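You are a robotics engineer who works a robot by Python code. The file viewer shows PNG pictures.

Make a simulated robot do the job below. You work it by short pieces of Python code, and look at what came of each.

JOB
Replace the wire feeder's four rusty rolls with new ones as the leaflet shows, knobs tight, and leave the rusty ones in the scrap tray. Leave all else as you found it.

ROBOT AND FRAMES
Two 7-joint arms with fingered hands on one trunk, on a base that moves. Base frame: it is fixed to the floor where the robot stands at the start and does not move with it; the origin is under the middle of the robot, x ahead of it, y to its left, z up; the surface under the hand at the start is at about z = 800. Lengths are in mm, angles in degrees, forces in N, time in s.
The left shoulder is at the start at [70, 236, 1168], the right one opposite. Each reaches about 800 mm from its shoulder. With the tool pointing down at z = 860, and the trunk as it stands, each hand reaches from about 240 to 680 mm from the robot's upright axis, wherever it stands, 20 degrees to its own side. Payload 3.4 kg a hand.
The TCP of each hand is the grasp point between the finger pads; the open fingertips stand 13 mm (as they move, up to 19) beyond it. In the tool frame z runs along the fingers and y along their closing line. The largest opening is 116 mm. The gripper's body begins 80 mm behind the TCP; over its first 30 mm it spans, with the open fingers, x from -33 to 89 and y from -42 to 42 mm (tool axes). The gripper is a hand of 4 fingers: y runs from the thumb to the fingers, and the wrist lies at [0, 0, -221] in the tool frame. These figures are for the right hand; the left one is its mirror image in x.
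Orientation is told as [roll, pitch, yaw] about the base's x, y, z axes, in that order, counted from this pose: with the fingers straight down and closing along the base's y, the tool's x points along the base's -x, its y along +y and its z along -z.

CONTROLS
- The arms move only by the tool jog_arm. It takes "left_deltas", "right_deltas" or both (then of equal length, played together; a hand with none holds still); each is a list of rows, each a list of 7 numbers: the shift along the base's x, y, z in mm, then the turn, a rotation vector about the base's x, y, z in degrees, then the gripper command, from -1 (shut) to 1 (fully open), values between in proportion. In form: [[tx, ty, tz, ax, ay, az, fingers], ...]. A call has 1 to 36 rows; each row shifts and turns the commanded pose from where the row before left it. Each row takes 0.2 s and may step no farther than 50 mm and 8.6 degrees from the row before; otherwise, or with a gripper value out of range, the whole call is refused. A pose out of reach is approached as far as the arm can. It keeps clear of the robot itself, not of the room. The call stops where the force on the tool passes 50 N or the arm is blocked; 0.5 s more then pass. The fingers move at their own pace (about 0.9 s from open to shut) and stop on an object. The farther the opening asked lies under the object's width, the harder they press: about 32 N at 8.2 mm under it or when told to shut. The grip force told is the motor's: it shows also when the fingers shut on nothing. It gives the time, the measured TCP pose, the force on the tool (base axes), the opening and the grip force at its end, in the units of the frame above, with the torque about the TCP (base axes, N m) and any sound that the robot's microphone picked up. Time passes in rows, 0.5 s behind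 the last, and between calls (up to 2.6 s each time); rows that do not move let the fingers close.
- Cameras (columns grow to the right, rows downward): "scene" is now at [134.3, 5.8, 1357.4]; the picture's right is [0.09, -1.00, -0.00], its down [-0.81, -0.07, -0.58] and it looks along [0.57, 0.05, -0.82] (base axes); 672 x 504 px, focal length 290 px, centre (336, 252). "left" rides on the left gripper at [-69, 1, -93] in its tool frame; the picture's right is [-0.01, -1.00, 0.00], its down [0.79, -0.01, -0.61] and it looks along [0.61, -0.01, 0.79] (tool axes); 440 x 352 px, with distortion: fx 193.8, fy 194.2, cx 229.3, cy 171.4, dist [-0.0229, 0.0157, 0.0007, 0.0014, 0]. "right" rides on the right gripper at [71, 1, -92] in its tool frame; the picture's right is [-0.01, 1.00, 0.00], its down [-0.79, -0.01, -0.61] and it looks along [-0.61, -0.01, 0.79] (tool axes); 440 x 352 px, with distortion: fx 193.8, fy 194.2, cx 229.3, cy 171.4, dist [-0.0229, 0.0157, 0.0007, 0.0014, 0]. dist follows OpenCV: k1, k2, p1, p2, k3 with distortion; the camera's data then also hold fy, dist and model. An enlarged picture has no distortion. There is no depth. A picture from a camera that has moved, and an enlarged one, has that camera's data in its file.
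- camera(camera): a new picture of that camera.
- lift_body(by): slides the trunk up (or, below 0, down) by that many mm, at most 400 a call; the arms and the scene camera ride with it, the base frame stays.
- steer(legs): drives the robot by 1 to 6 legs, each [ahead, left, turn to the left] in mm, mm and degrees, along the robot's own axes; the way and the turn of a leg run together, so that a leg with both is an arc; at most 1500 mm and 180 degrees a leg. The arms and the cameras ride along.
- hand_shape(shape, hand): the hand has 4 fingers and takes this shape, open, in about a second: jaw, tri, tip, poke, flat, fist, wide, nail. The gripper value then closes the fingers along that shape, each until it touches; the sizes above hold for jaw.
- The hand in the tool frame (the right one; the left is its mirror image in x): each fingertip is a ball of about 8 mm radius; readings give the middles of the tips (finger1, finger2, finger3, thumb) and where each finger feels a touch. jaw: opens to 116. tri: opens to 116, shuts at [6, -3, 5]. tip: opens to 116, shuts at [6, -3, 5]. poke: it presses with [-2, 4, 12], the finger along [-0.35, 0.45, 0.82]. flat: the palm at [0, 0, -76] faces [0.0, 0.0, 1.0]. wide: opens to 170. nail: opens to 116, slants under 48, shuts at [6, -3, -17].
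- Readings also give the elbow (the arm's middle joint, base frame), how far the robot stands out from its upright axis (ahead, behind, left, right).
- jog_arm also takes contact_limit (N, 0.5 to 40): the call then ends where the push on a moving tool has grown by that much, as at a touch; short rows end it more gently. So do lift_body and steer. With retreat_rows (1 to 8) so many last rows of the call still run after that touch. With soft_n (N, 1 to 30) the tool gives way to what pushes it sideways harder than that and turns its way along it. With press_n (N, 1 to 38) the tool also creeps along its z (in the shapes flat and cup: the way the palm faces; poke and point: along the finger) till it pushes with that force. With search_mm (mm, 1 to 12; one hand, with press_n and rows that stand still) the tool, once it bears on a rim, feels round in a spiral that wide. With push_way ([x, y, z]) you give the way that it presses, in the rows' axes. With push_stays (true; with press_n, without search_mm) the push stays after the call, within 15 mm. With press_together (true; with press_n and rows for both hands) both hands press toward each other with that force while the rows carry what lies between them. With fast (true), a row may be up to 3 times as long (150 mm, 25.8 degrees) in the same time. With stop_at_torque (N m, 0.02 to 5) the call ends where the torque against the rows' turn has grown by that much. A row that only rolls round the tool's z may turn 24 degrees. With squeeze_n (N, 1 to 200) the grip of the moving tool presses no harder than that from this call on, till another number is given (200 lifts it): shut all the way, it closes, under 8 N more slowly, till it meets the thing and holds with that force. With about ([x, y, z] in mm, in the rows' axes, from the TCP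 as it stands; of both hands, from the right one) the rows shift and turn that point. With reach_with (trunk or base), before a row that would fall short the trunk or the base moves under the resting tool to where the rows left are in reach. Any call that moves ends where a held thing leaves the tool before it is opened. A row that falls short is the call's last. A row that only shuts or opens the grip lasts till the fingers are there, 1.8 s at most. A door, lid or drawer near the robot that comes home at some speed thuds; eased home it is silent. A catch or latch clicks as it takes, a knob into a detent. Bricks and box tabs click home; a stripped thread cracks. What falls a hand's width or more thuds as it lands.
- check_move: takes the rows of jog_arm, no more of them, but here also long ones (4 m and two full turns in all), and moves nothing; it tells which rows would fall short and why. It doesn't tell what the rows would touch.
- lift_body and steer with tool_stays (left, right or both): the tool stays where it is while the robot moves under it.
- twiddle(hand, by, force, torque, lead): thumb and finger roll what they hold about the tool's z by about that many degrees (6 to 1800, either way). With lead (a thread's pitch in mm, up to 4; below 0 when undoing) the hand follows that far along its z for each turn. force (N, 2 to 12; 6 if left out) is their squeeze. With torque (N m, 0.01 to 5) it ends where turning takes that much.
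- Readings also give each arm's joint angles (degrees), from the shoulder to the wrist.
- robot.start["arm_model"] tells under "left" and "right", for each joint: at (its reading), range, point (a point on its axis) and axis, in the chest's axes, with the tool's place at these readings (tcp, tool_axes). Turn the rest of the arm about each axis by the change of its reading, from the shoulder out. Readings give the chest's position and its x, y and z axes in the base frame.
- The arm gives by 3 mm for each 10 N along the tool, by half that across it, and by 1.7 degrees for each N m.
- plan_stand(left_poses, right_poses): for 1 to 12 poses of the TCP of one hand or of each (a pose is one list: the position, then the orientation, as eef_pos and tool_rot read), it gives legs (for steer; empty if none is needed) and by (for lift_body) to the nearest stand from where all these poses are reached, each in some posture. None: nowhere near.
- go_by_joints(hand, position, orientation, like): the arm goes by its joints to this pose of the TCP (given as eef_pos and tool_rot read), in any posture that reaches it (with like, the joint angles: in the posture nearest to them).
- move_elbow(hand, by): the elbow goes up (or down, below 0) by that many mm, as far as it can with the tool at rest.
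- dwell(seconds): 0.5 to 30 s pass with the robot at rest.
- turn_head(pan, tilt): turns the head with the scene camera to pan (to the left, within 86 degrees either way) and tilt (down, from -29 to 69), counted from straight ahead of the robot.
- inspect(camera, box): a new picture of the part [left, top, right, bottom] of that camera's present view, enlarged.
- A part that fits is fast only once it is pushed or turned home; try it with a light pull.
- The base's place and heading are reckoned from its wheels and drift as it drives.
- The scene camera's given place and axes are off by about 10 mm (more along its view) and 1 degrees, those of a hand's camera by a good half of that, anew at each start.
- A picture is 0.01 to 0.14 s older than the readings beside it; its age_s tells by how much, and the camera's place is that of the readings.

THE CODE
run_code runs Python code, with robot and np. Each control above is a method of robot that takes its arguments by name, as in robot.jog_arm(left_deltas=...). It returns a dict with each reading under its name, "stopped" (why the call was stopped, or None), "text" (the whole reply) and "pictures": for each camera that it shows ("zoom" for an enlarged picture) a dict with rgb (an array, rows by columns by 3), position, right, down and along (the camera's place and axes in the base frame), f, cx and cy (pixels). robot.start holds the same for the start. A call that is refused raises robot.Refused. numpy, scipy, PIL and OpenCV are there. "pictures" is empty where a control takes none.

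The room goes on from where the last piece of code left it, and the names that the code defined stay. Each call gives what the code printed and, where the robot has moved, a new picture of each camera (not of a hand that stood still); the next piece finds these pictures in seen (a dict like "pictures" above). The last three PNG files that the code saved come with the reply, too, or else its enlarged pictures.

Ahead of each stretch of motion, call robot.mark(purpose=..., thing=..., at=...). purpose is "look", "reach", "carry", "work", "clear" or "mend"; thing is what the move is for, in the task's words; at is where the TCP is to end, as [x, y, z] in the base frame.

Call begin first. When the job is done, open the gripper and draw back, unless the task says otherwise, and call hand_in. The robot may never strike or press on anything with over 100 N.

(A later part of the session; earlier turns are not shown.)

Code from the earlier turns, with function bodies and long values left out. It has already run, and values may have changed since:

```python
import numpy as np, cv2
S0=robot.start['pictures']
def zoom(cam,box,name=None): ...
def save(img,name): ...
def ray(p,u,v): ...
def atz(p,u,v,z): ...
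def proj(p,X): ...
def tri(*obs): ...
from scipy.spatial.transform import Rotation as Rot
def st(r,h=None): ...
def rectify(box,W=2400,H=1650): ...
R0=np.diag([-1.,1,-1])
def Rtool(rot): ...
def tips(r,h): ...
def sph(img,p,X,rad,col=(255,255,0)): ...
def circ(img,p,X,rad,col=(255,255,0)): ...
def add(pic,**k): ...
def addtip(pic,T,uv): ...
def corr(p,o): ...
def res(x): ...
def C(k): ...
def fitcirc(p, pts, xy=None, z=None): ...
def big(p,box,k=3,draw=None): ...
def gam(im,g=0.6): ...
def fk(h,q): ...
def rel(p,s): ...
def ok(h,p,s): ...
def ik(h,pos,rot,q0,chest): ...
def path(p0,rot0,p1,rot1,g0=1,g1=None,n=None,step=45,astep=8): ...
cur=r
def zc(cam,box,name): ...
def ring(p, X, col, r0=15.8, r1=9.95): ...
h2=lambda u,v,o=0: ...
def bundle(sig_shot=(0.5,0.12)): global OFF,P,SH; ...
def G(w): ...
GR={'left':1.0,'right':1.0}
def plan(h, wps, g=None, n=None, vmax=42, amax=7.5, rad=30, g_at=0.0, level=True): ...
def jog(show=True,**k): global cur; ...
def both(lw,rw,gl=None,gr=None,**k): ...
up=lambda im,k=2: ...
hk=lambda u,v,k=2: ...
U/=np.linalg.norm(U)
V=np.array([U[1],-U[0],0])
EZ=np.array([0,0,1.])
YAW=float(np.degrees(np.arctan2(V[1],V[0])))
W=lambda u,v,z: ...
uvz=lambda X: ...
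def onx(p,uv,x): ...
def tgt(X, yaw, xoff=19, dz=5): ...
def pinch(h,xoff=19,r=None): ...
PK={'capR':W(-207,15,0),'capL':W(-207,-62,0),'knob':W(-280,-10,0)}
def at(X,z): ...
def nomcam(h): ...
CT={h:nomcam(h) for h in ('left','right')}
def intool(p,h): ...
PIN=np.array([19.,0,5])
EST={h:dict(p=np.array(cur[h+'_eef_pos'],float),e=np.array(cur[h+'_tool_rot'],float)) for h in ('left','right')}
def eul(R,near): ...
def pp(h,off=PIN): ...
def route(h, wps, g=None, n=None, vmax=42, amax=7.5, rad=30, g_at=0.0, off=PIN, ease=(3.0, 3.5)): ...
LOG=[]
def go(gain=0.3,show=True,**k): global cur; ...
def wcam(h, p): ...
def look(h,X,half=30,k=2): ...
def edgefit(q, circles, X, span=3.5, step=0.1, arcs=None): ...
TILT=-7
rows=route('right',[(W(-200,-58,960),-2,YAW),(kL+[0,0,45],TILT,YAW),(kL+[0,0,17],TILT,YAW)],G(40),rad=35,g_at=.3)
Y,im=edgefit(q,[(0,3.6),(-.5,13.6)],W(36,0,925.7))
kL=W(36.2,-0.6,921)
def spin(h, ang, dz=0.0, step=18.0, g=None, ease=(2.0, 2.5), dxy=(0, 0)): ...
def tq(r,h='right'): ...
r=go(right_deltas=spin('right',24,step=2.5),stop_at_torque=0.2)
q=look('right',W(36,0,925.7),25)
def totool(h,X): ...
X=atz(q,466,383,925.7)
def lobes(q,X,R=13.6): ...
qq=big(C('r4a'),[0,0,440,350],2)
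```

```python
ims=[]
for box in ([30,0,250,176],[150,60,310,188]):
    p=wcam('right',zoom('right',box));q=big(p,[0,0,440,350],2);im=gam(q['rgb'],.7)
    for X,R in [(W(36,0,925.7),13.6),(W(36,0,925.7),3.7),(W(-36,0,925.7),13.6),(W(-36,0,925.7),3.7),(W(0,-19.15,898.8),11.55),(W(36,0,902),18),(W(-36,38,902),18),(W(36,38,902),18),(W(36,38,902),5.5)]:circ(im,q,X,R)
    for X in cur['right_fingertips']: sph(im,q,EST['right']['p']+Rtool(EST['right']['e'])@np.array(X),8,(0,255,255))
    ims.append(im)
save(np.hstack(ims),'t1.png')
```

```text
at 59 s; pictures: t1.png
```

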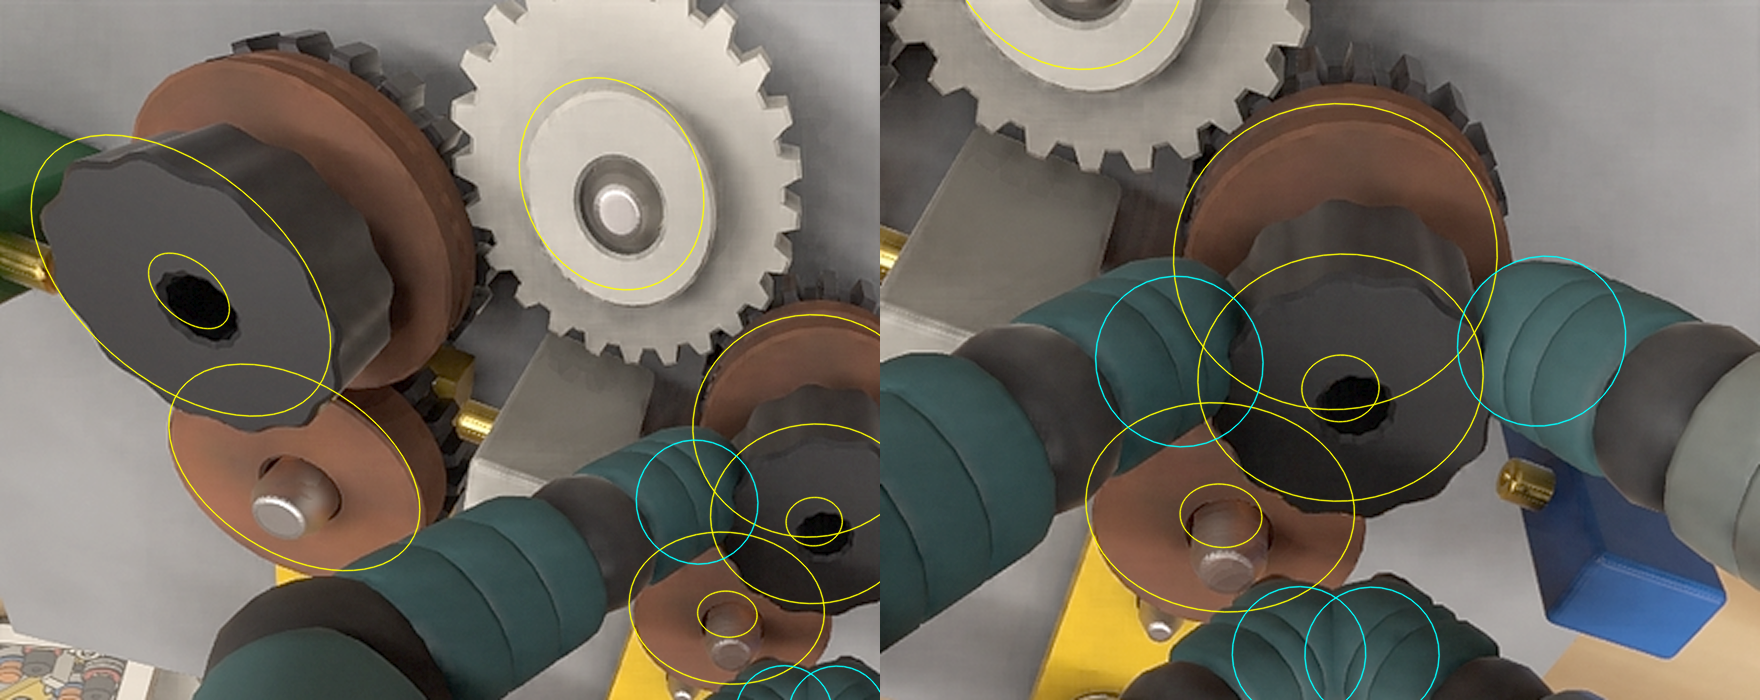

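```python
d=2.0*U+2.3*V
r=go(right_deltas=[[0,0,0,0,0,0,G(35)],[*d,0,0,0,G(35)]],gain=0.3)
def knobfit(h,X,half=22):
    q=look(h,X,half);g=cv2.GaussianBlur(q['rgb'].astype(np.float32).mean(2),(0,0),1.5)
    from scipy.ndimage import map_coordinates
    M=np.array([q['right'],q['down'],q['along']]);t=np.radians(np.arange(0,360,3.))
    G3=cv2.GaussianBlur(np.sqrt(q['rgb'].astype(np.float32)),(0,0),1.2)
    def samp(Y,r):
        c=(Y+np.c_[r*np.cos(t),r*np.sin(t),0*t]-q['position'])@M.T;uv=c[:,:2]/c[:,2:]*q['f']+[q['cx'],q['cy']]
        return np.array([map_coordinates(G3[...,i],[uv[:,1],uv[:,0]],order=1,mode='nearest') for i in range(3)]).T
    def sc(x):
        Y=np.array(X)+x[:3];lo=np.cos(12*(t-np.radians(x[3])))
        a=np.minimum(np.linalg.norm(samp(Y-[0,0,.4],13.55+.45*lo+.2)-samp(Y-[0,0,.4],13.55+.45*lo-.2),axis=1),1.5).sum()
        return a+.5*np.minimum((samp(Y,4.2)-samp(Y,3.0)).sum(1),2).sum()
    gr=np.arange(-4,4.01,.4);c=[(a,b) for a in gr for b in gr]
    s=[np.minimum((samp(np.array(X)+[a,b,0],4.4)-samp(np.array(X)+[a,b,0],2.8)).sum(1),3).sum() for a,b in c];a,b=c[int(np.argmax(s))]
    from scipy.optimize import minimize
    best=min((minimize(lambda x:-sc(x),[a,b,0,ph],method='Nelder-Mead',options=dict(initial_simplex=np.array([a,b,0,ph])+np.vstack([np.zeros(4),np.diag([.4,.4,1,4])]),xatol=.03,fatol=.2)) for ph in range(0,30,6)),key=lambda s:s.fun)
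    Y=np.array(X)+best.x[:3];im=gam(q['rgb'],.6)
    pts=np.array([proj(q,Y-[0,0,.4]+(13.55+.45*np.cos(12*(a-np.radians(best.x[3]))))*np.array([np.cos(a),np.sin(a),0])) for a in np.radians(np.arange(0,360,2.))])
    cv2.polylines(im,[np.round(pts*16).astype(np.int32)],True,(255,255,0),1,cv2.LINE_AA,4);circ(im,q,Y,3.7)
    o=q['position'];Yz=o+(Y-o)*(X[2]-o[2])/(Y[2]-o[2])
    print('knob top free',uvz(Y),'at given z',uvz(Yz),'lobe',round(best.x[3]%30,1),'pinch',uvz(pp(h)))
    save(im,'t1.png');return Y,Yz
Y,Yz=knobfit('right',W(36,0,925.8))
```

```text
right pinch uvz [ 37.08   0.54 920.93] e [-0.   -6.95 14.89] err [-2.08  0.1   0.59] F [0.4, 1.0, 0.1] T [-0.01, -0.01, 0.0] open 35.2 grip 0.1 touch None
knob top free [ 36.46  -0.08 926.67] at given z [ 36.69   0.41 925.8 ] lobe 22.2 pinch [ 37.08   0.54 920.93]
at 61 s; pictures: scene, right, t1.png
```

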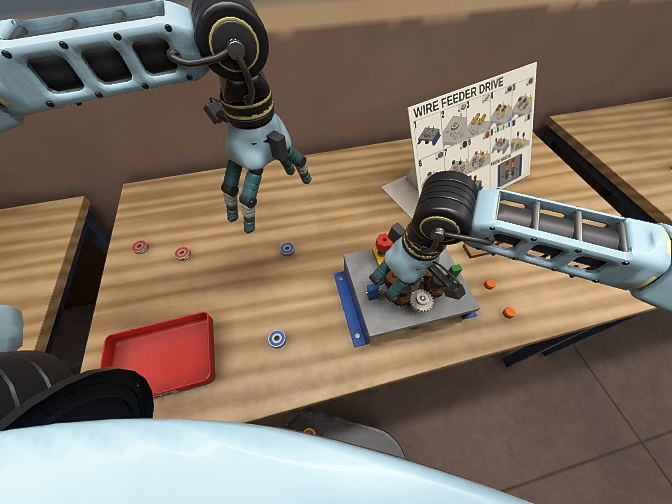

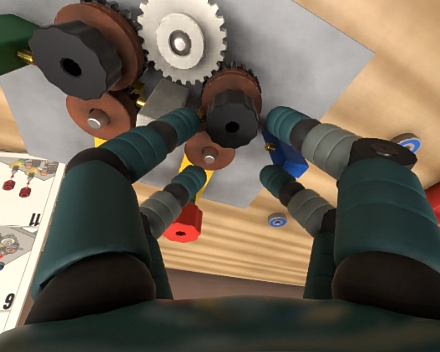

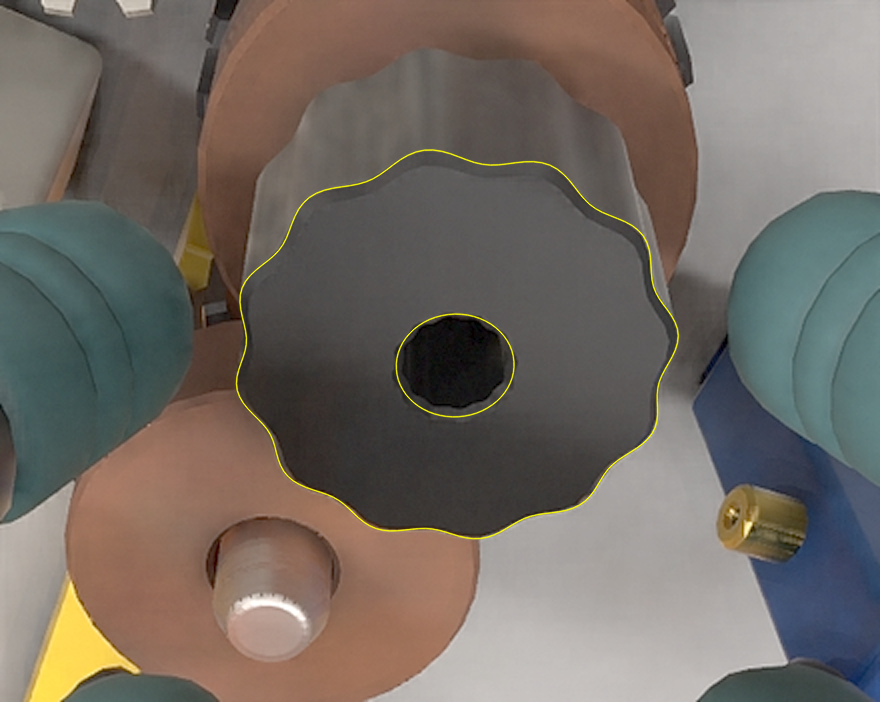

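```python
r=go(right_deltas=[[0,0,0,0,0,0,-1]]*1,squeeze_n=20,show=False)
r=go(right_deltas=[[0,0,0,0,0,0,-1]]*2+spin('right',262,dz=1.0,step=8.4,ease=(2,2)),contact_limit=15);print('tq',tq(r),r['right_joint angles'])
Y,Yz=knobfit('right',W(36,0,926.8))
```

```text
right pinch uvz [ 37.26   0.35 921.25] e [ -0.03  -7.1  277.02] err [ 1.01  0.36 -2.22] F [1.1, -2.4, 0.0] T [-0.09, -0.03, -0.1] open 15.3 grip 19.9 touch [[18.4, 12.6, 5.1], None, None, [17.6, -13.9, 3.7]]
tq -0.08544929501946541 [87.8, 24.7, -100.3, 108.7, -101.3, 84.9, -138.9]
knob top free [ 35.94   0.62 925.34] at given z [ 36.82   0.34 926.8 ] lobe 12.1 pinch [ 37.26   0.35 921.25]
at 70 s; pictures: scene, right, t1.png
```

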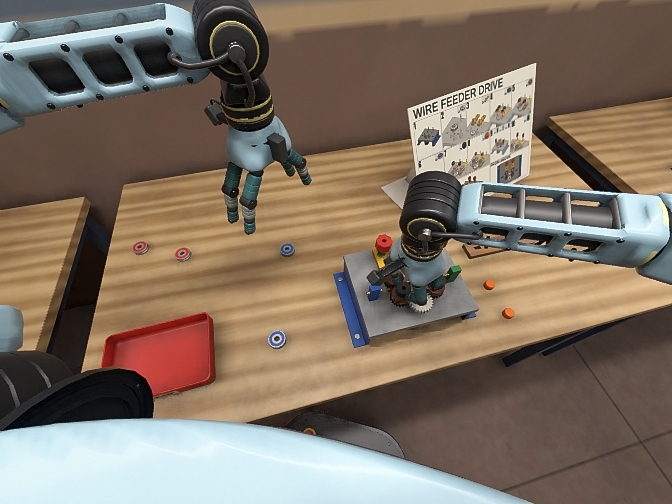

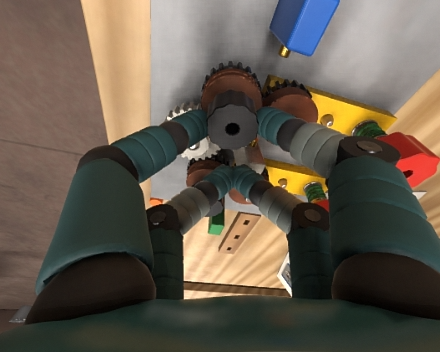

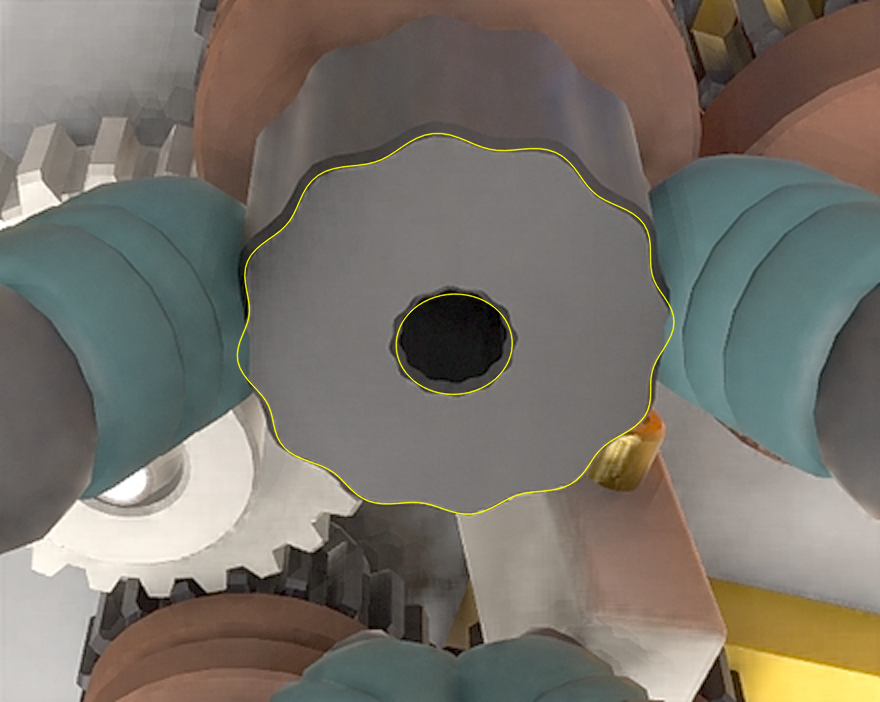

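```python
def back(h,to,bump=3.,dz=0.,g=None,step=22):
    g=G(35) if g is None else g
    rows=spin(h,to-EST[h]['e'][2],dz=dz,step=step,g=g);rows[0][2]+=bump*.6;rows[1][2]+=bump*.4;rows[-2][2]-=bump*.5;rows[-1][2]-=bump*.5
    go(**{h+'_deltas':[[0,0,0,0,0,0,g]]},show=False)
    return go(**{h+'_deltas':rows+[[0,0,0,0,0,0,g]]},fast=True)
print(robot.check_move(right_deltas=spin('right',-35-EST['right']['e'][2],step=20))['text'][:150])
r=back('right',-35);print(r['right_joint angles'])
Y,Yz=knobfit('right',W(36,0,926.7))
p=zc('left',[245,180,325,250],'t');save(up(gam(p['rgb'],.6)),'t2.png')
```

```text
every row is in reach
right fingertips at the last pose, as now bent (base frame): [[379.0, -130.0, 921.0], [402.0, -162.0, 926.0], [396.0, -170.0, 92
right pinch uvz [ 37.5    0.68 920.95] e [ -0.15  -7.16 -35.08] err [0.23 0.05 0.45] F [1.0, 0.4, 4.7] T [-0.09, 0.02, 0.06] open 33.9 grip 0.0 touch [None, None, [-14.0, -25.6, 13.7], None]
[74.9, 27.0, -87.4, 110.1, -111.4, 89.7, 171.1]
knob top free [ 36.97  -0.89 926.13] at given z [ 37.12  -1.2  926.7 ] lobe 12.5 pinch [ 37.5    0.68 920.95]
at 76 s; pictures: scene, right, t1.png, t2.png
```

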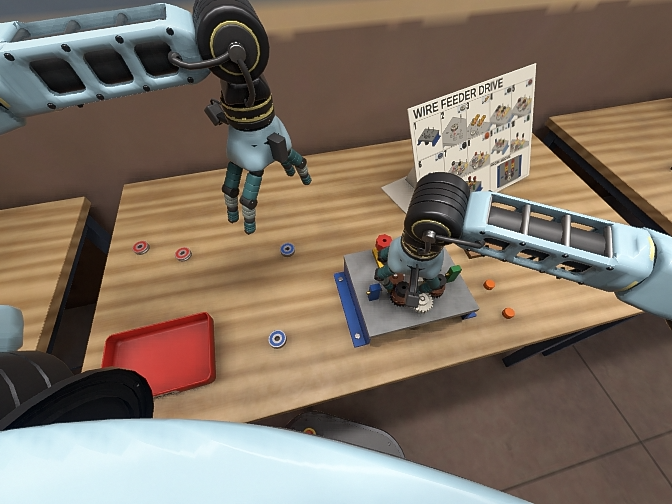

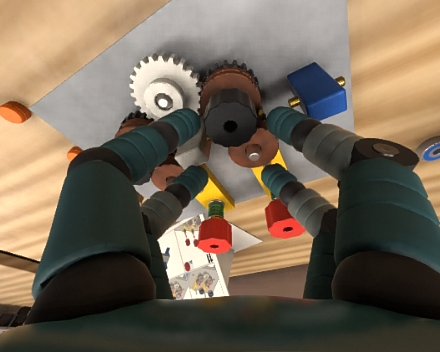

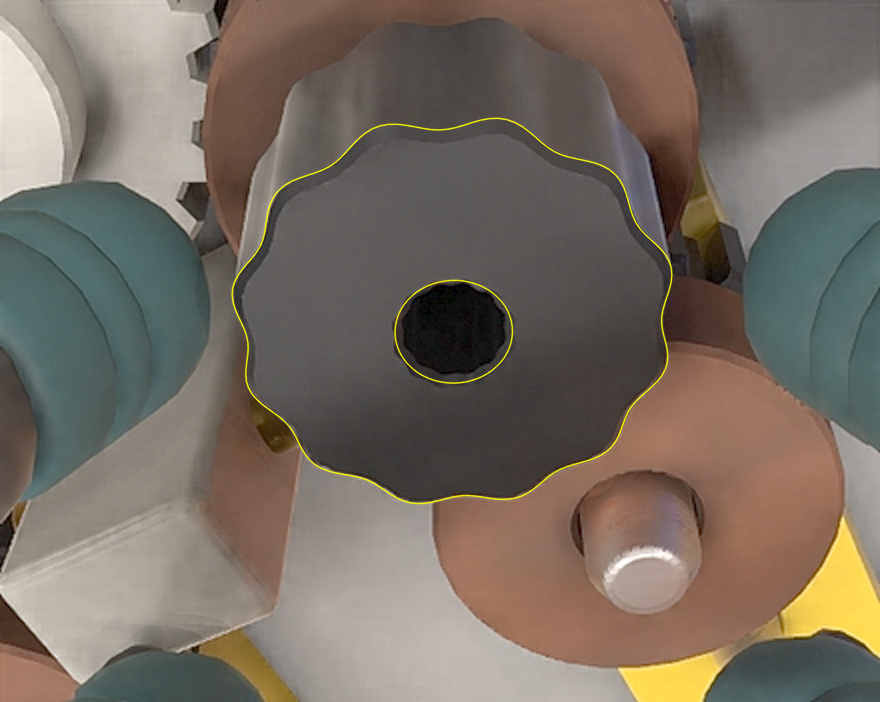

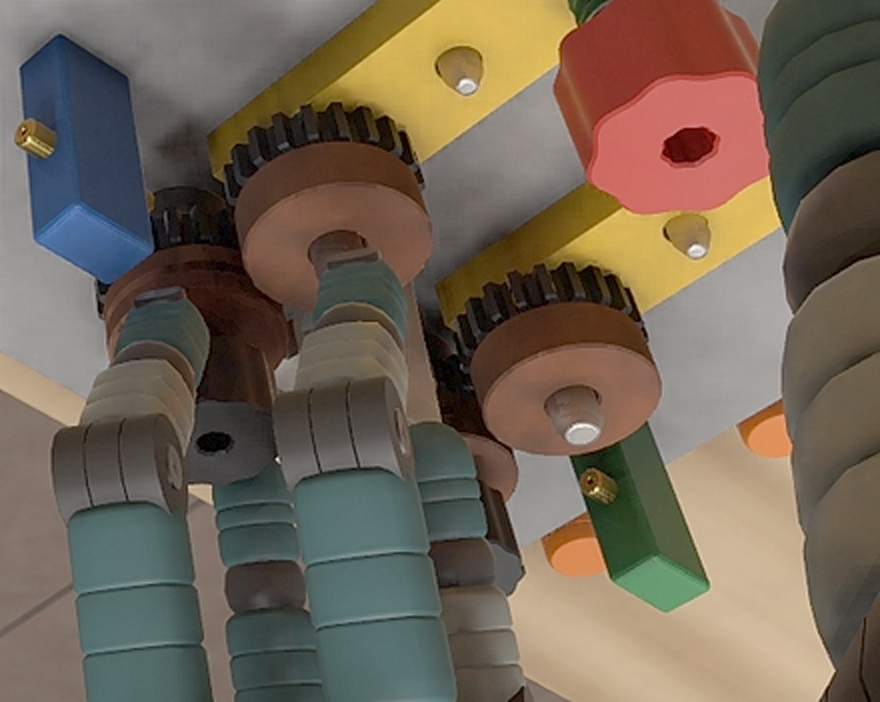

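```python
X,e=tri((C('r4c'),*hk(494,104)),(C('s3f'),351,276));print('guide top',uvz(X),e)
d=-0.4*U-1.4*V+2.5*EZ
r=go(right_deltas=[[*d,0,0,0,G(35)],[0,0,0,0,0,0,G(35)]]);
r=go(right_deltas=[[0,0,0,0,0,0,-1]],show=False)
r=go(right_deltas=[[0,0,0,0,0,0,-1]]*2+spin('right',330,dz=1.2,step=16)+[[0,0,0,0,0,0,-1]]*2,fast=True);print('tq',tq(r),r['right_joint angles'])
Y,Yz=knobfit('right',W(36,0,928))
p=zc('left',[245,180,325,250],'t');save(up(gam(p['rgb'],.6)),'t2.png')
```

```text
guide top [ -9.12  24.85 914.88] [0.22, 0.22]
right pinch uvz [ 37.08  -0.35 923.53] e [ -0.16  -7.14 -35.12] err [ 1.2  -0.29  0.22] F [0.9, 0.1, 1.9] T [-0.03, 0.01, -0.02] open 33.6 grip 0.2 touch [None, None, [-14.1, -28.6, 13.3], None]
right pinch uvz [ 37.05  -0.26 924.9 ] e [ -0.16  -7.1  294.91] err [-0.31  0.28  0.7 ] F [-1.89, 1.05, -0.21] T [-0.06, -0.02, 0.02] open 13.0 grip 18.9 touch [[17.1, 14.1, 5.1], None, None, [16.7, -13.3, 5.0]]
tq -0.008367947783116305 [88.7, 25.5, -100.3, 109.8, -101.5, 83.1, -156.1]
knob top free [ 36.77   1.1  927.86] at given z [ 36.84   1.04 928.  ] lobe 10.2 pinch [ 37.05  -0.26 924.9 ]
at 83 s; pictures: scene, right, t1.png, t2.png
```

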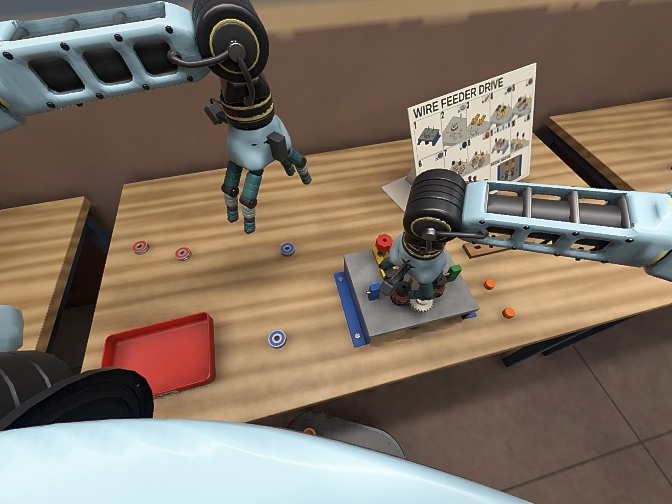

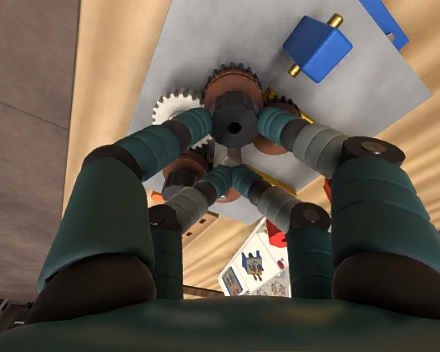

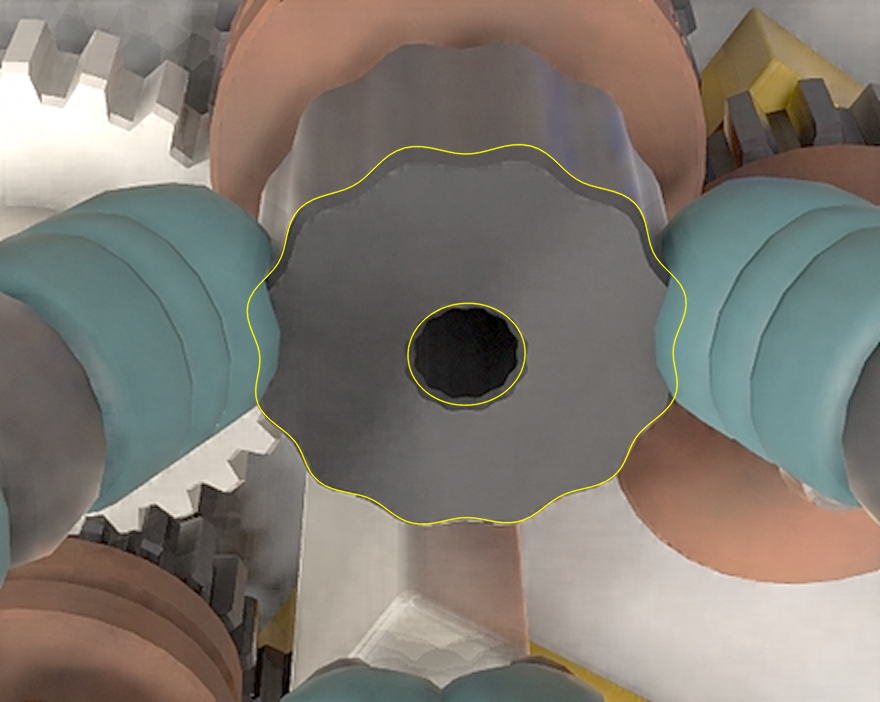

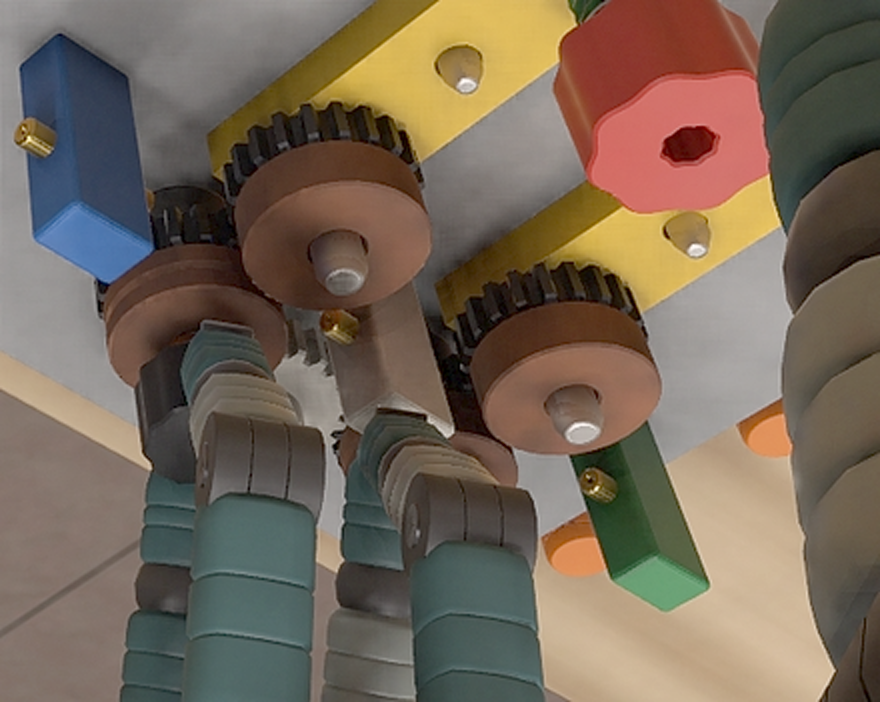

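```python
def pull(h,dz=2.5):
    r=go(**{h+'_deltas':[[0,0,dz,0,0,0,GR[h]]]+[[0,0,0,0,0,0,GR[h]]]*3},gain=0.0);return r[h+'_mean force'][2]
def back(h,to,down=2.5,bump=1.5,g=None,step=22):
    g=G(35) if g is None else g
    rows=spin(h,to-EST[h]['e'][2],step=step,g=g);rows[0][2]+=bump;rows[-2][2]-=(bump+down)*.5;rows[-1][2]-=(bump+down)*.5
    go(**{h+'_deltas':[[0,0,0,0,0,0,g]]},show=False)
    return go(**{h+'_deltas':rows+[[0,0,0,0,0,0,g]]},fast=True)
fz=pull('right');print(fz)
if fz<-2:
    r=back('right',-22,down=3.0);print(r['right_joint angles'])
Y,Yz=knobfit('right',W(36,0,928))
p=zc('left',[245,180,325,250],'t');save(up(gam(p['rgb'],.6)),'t2.png')
```

```text
right pinch uvz [ 37.05  -0.26 927.4 ] e [ -0.16  -7.1  294.91] err [-0.52  0.4  -1.91] F [-1.47, 3.1, -3.61] T [-0.07, -0.06, -0.03] open 13.1 grip 19.7 touch [[16.7, 13.8, 4.9], None, None, [16.9, -12.7, 5.0]]
-3.61
right pinch uvz [ 37.67  -0.38 923.57] e [ -0.06  -7.05 -22.05] err [0.84 1.11 0.48] F [-0.2, 0.6, 0.1] T [0.0, 0.02, 0.0] open 34.8 grip 0.0 touch None
[75.1, 27.6, -87.0, 110.7, -110.3, 88.2, 157.8]
knob top free [ 36.72  -1.33 927.71] at given z [ 36.75  -1.51 928.  ] lobe 10.1 pinch [ 37.67  -0.38 923.57]
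at 91 s; pictures: scene, right, t1.png, t2.png
```

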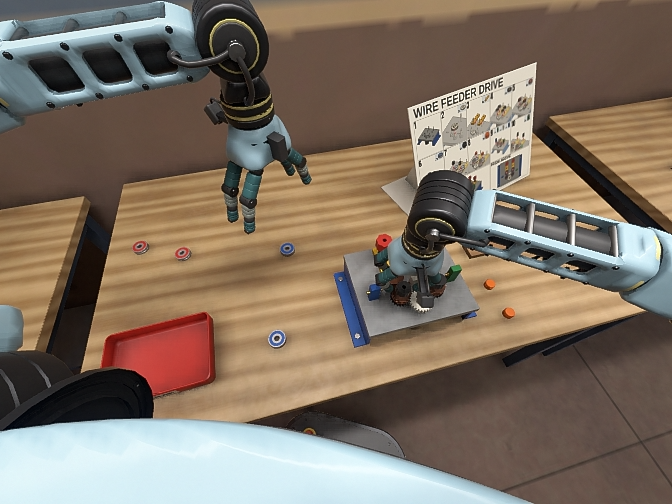

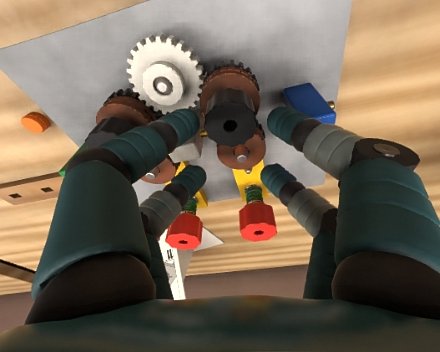

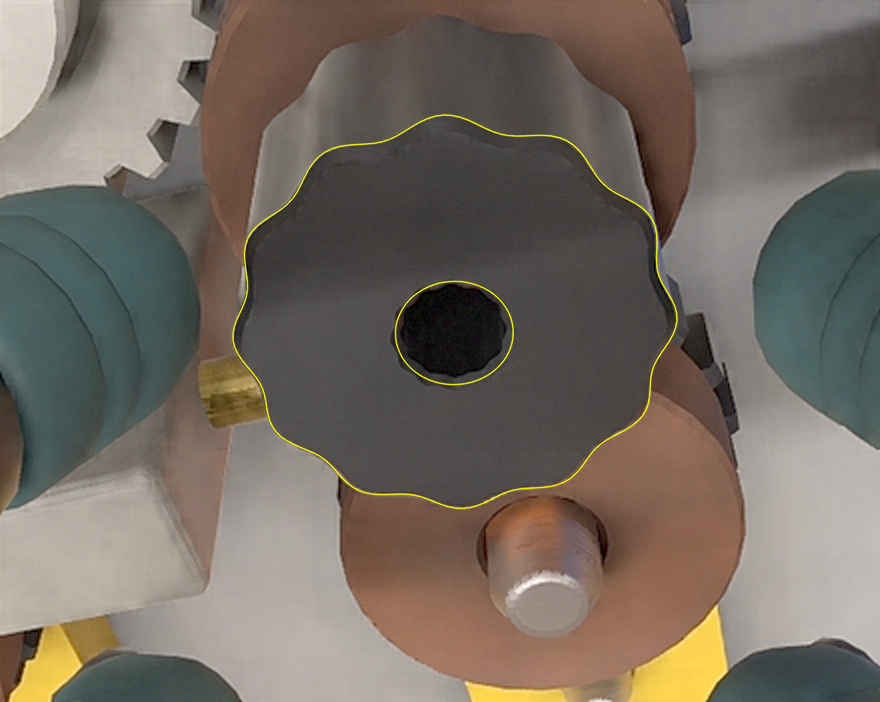

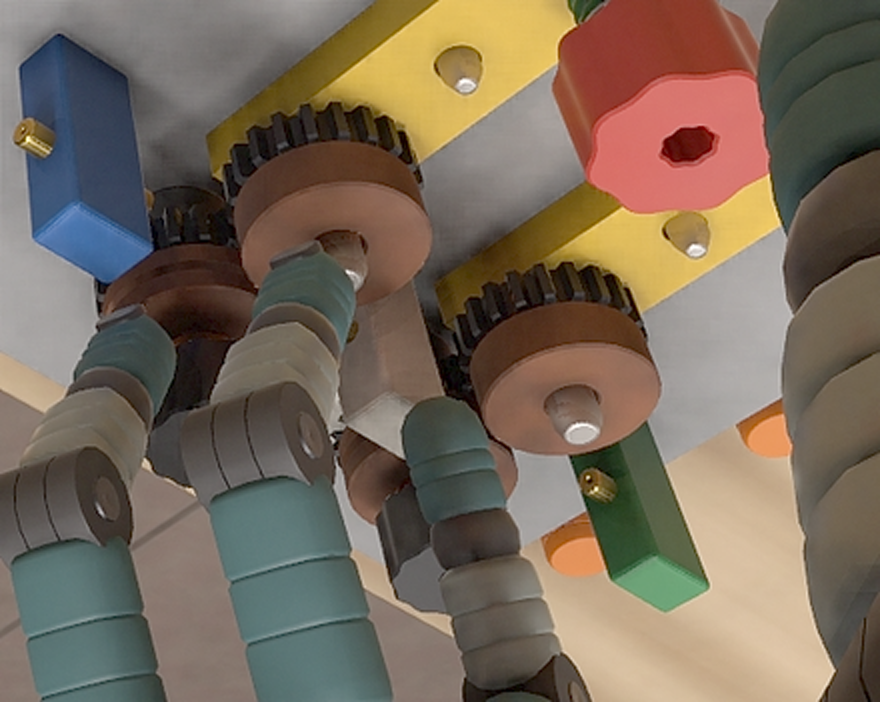

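```python
def stroke(h,to,d=(0,0,0),pitch=1.25,step=17):
    go(**{h+'_deltas':[[*map(float,d),0,0,0,-1]]},show=False)
    a=to-EST[h]['e'][2]
    r=go(**{h+'_deltas':[[0,0,0,0,0,0,-1]]*2+spin(h,a,dz=pitch*a/360,step=step)},fast=True);return r
turned=17+260+328
r=stroke('right',303,-0.7*U-0.4*V);turned+=323
fz=pull('right');print('turns',turned/360,'pull',fz)
Y,Yz=knobfit('right',W(36,0,925.7+turned/360*1.25))
if fz<-1.8 and not cur['stopped']:
    r=back('right',-22,down=2.5)
    Y,Yz=knobfit('right',W(36,0,925.7+turned/360*1.25))
    d=Yz-pp('right');d[2]=0;d=d+0.7*V;print(d)
    if np.linalg.norm(d)<2.5:
        r=stroke('right',303,d*0.7);turned+=323
        fz=pull('right');print('turns',turned/360,'pull',fz)
        Y,Yz=knobfit('right',W(36,0,925.7+turned/360*1.25))
p=zc('left',[245,180,325,250],'t');save(up(gam(p['rgb'],.6)),'t2.png')
```

```text
right pinch uvz [ 36.99  -0.39 925.3 ] e [ -0.09  -7.11 303.03] err [ 2.23 -0.59  1.13] F [-1.5, 0.8, -2.6] T [-0.05, -0.05, -0.02] open 15.1 grip 20.4 touch [[17.9, 13.5, 4.6], None, None, [17.9, -12.6, 3.8]]
right pinch uvz [ 36.99  -0.39 927.8 ] e [ -0.09  -7.11 303.03] err [ 0.46 -0.41 -2.71] F [-0.63, 2.69, -7.26] T [-0.09, -0.13, -0.04] open 15.1 grip 20.3 touch [[17.7, 14.2, 3.9], None, None, [18.1, -13.0, 3.9]]
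turns 2.577777777777778 pull -7.26
knob top free [ 36.31   1.06 928.34] at given z [ 36.57   0.81 928.92] lobe 4.0 pinch [ 36.99  -0.39 927.8 ]
right pinch uvz [ 36.86  -0.69 924.99] e [ -0.09  -7.17 -22.01] err [-0.67  0.44  2.54] F [0.2, 0.2, -0.2] T [0.01, 0.01, 0.0] open 34.6 grip 0.1 touch None
knob top free [ 36.42   1.27 926.97] at given z [ 36.66   0.07 928.92] lobe 3.2 pinch [ 36.86  -0.69 924.99]
[ 1.41 -0.42  0.  ]
right pinch uvz [ 36.88  -0.57 928.82] e [ -0.1   -7.1  303.06] err [ 0.07  0.22 -2.33] F [-1.3, 2.8, -0.3] T [-0.04, -0.07, -0.03] open 14.5 grip 20.1 touch [[17.2, 14.5, 4.3], None, None, [18.0, -13.7, 4.2]]
right pinch uvz [ 36.88  -0.57 931.32] e [ -0.1   -7.1  303.06] err [ 1.25 -0.04 -2.73] F [-1.8, 1.46, -6.3] T [-0.08, -0.07, -0.02] open 14.5 grip 20.2 touch [[17.8, 13.6, 4.5], None, None, [19.0, -12.5, 3.4]]
turns 3.475 pull -6.3
knob top free [ 36.38   1.6  930.14] at given z [ 36.34   1.64 930.04] lobe 5.4 pinch [ 36.88  -0.57 931.32]
at 112 s; pictures: scene, right, t1.png, t2.png
```

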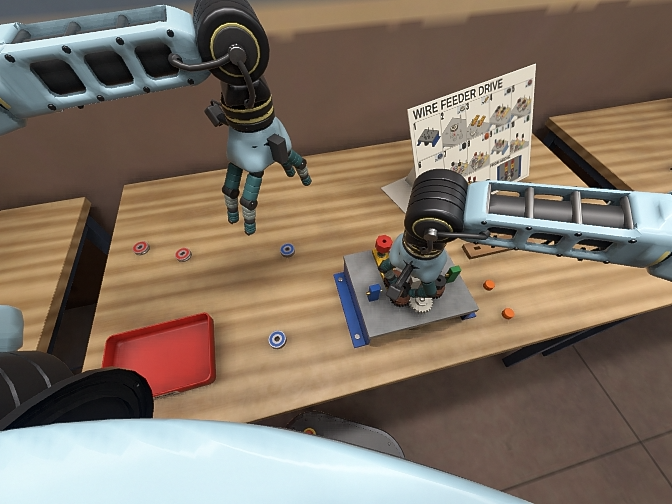

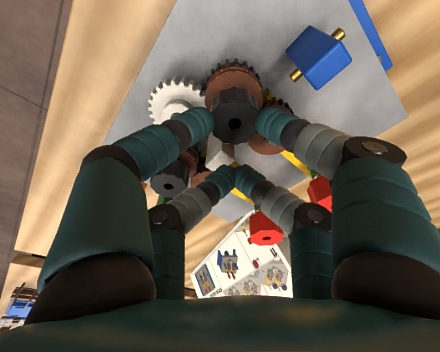

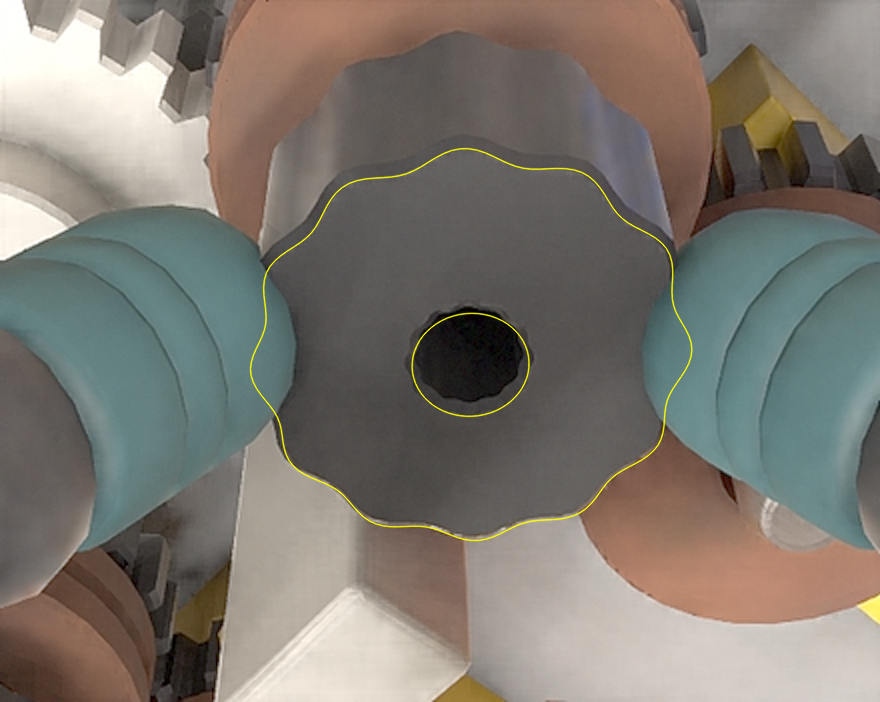

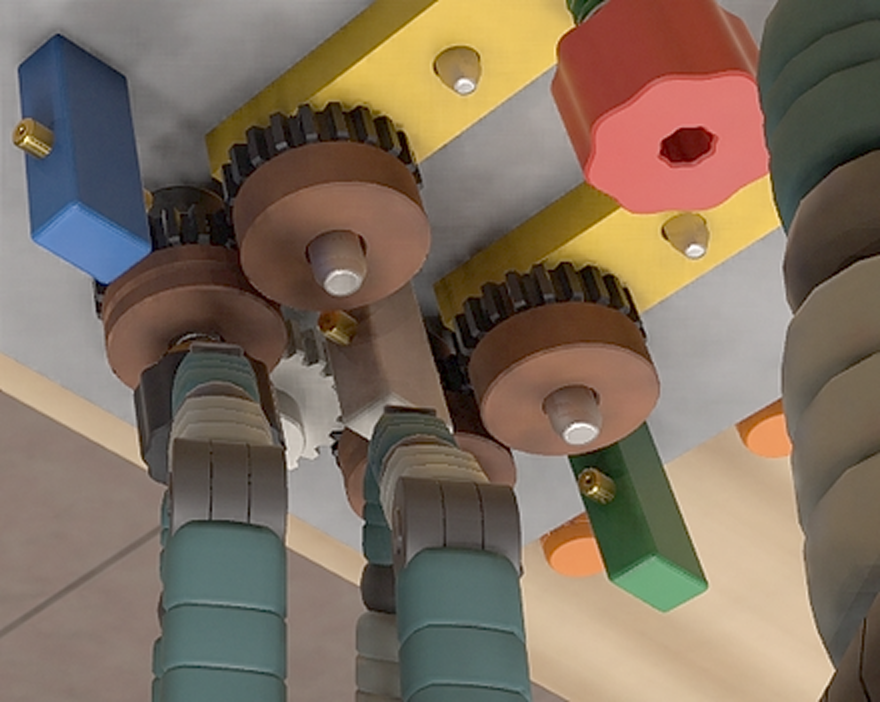

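```python
EST['right']['p'][2]-=1.0
r=back('right',-22,down=4.0)
Y,Yz=knobfit('right',W(36,0,925.7+turned/360*1.25))
d=Yz-pp('right');d[2]=0;d=d+0.7*V;print(d)
if np.linalg.norm(d)<2.5:
    r=stroke('right',303,d*0.7);turned+=323
    fz=pull('right');print('turns',turned/360,'pull',fz)
    Y,Yz=knobfit('right',W(36,0,925.7+turned/360*1.25))
p=zc('left',[245,180,325,250],'t');save(up(gam(p['rgb'],.6)),'t2.png')
```

```text
right pinch uvz [ 36.91  -0.82 925.52] e [ -0.12  -7.13 -22.01] err [ 0.21 -0.24 -0.49] F [0.2, 0.8, 0.0] T [-0.04, 0.0, 0.01] open 36.2 grip 0.0 touch None
knob top free [ 38.03  -1.59 928.98] at given z [ 38.14  -2.22 930.04] lobe 5.3 pinch [ 36.91  -0.82 925.52]
[-0.5   1.33  0.  ]
right pinch uvz [ 37.65  -0.75 926.97] e [ -0.07  -7.07 302.97] err [-0.09 -0.16  0.04] F [0.1, -1.2, -0.2] T [0.03, 0.0, -0.03] open 15.9 grip 20.2 touch [[18.8, 14.8, 4.1], None, None, [18.6, -12.7, 4.0]]
right pinch uvz [ 37.65  -0.75 929.47] e [ -0.07  -7.07 302.97] err [-1.46  0.29 -1.07] F [1.11, 0.08, -0.69] T [0.0, -0.05, 0.0] open 15.7 grip 19.5 touch [[19.4, 14.3, 4.1], None, None, [19.4, -13.0, 3.2]]
turns 4.372222222222222 pull -0.69
knob top free [ 37.43   0.75 931.14] at given z [ 37.44   0.74 931.17] lobe 0.5 pinch [ 37.65  -0.75 929.47]
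at 126 s; pictures: scene, t1.png, t2.png
```

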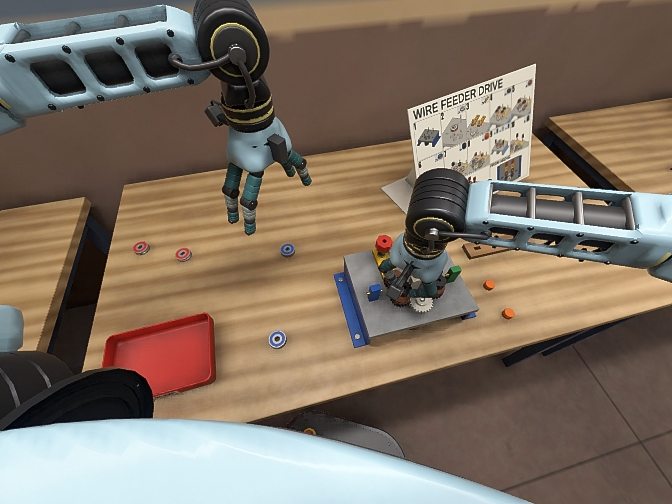

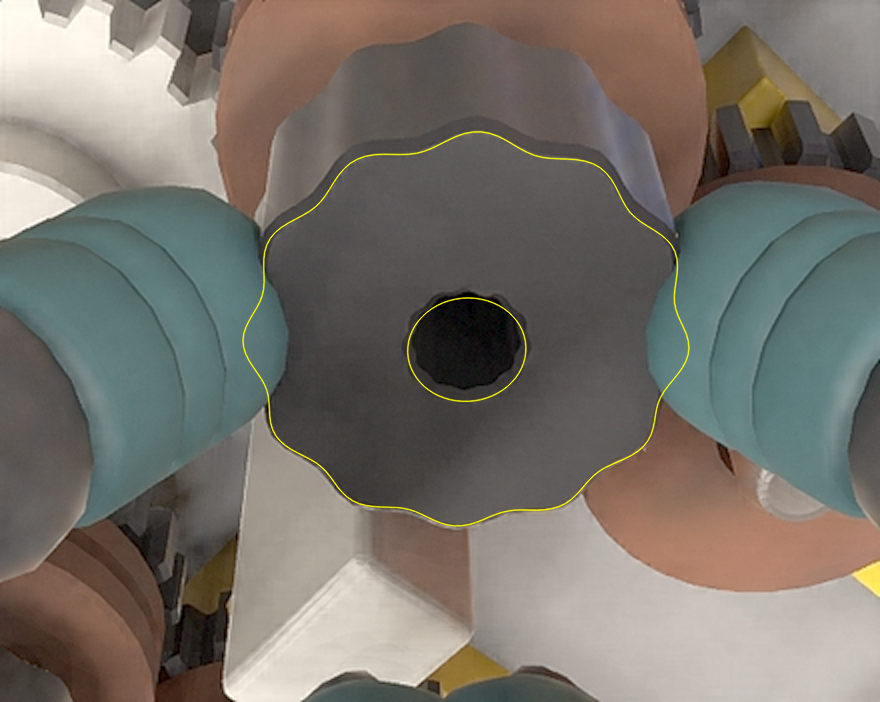

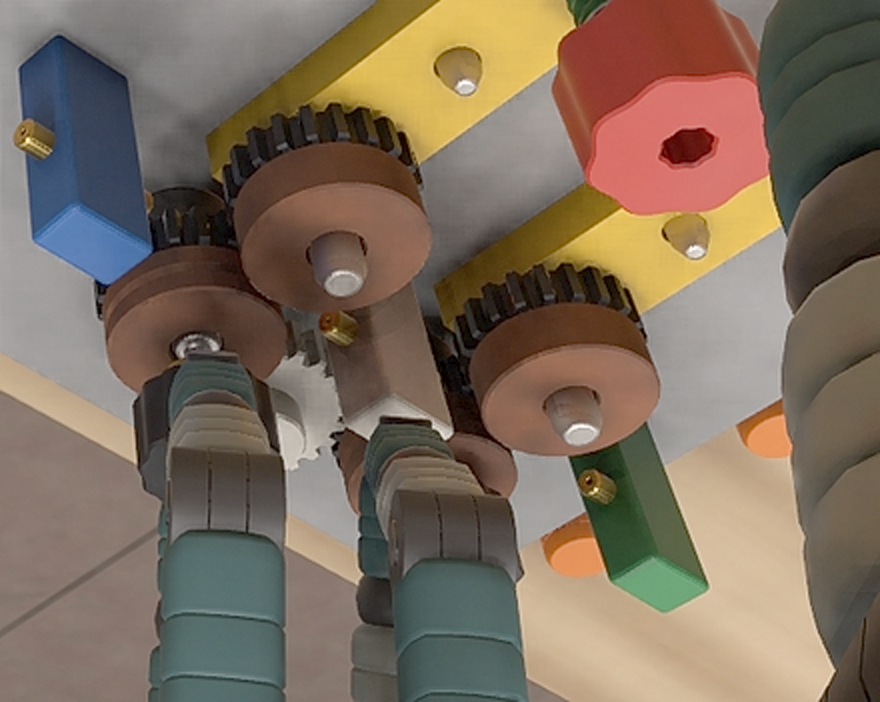

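```python
print(uvz(pp('right')),EST['right'])
KL_off=pp('right').copy()
robot.mark(purpose='carry',thing='left black knob',at=list(at(PK['knob'],822)))
r=go(right_deltas=[[0,0,z,0,0,0,-1] for z in (2,3,4,5)],contact_limit=5)
assert not r['stopped']
rows=route('right',[(W(30,-3,965),TILT,290),(W(-270,-10,955),TILT,190),(at(PK['knob'],830),TILT,171)],rad=45,amax=8.2)
print(len(rows),robot.check_move(right_deltas=rows)['text'][:100])
r=go(right_deltas=rows)
r=go(right_deltas=[[0,0,-z,0,0,0,-1] for z in (4,3,2,1.5,1.5,1.5,1.5,1.5,1.5)],contact_limit=2)
Y,Yz=knobfit('right',pp('right')+[0,0,3.5])
p=zc('scene',[360,222,472,316],'s7');save(p['rgb'],'t2.png')
p=zc('scene',[470,250,582,334],'t');save(p['rgb'],'t3.png')
```

```text
[ 37.65  -0.75 929.47] {'p': array([ 376.96, -159.99,  936.77]), 'e': array([ -0.07,  -7.07, 302.97])}
right pinch uvz [ 37.29  -1.16 943.91] e [ -0.08  -7.05 302.92] err [-1.56 -1.01  1.43] F [-0.2, 0.0, -0.2] T [0.0, 0.01, 0.0] open 16.2 grip 20.2 touch [[18.3, 14.0, 4.0], None, None, [17.7, -12.9, 3.8]]
19 every row is in reach
right fingertips at the last pose, as now bent (base frame): [[306.0, -475.0, 
right pinch uvz [-279.55  -10.13  830.84] e [ -0.06  -7.03 171.06] err [-0.18  1.45  2.82] F [0.2, -1.0, -0.5] T [-0.01, 0.0, -0.01] open 16.6 grip 19.5 touch [[19.8, 13.2, 3.0], None, None, [18.0, -14.0, 3.9]]
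right pinch uvz [-279.19  -10.1   818.52] e [ -0.1   -7.05 171.1 ] err [ 0.27  1.11 -0.02] F [-0.3, 0.7, 0.4] T [0.04, -0.03, 0.0] open 16.6 grip 20.7 touch [[18.9, 13.2, 2.7], None, None, [19.5, -13.6, 4.0]]
  | stopped in row 8 (right hand): the force on the tool changed by as much as was asked; the commanded pose now lies on the row's line, as far along as the tool got
knob top free [-280.22  -10.26  821.6 ] at given z [-280.2   -10.01  822.02] lobe 24.8 pinch [-279.19  -10.1   818.52]
at 135 s; pictures: scene, right, t1.png, t2.png, t3.png
```

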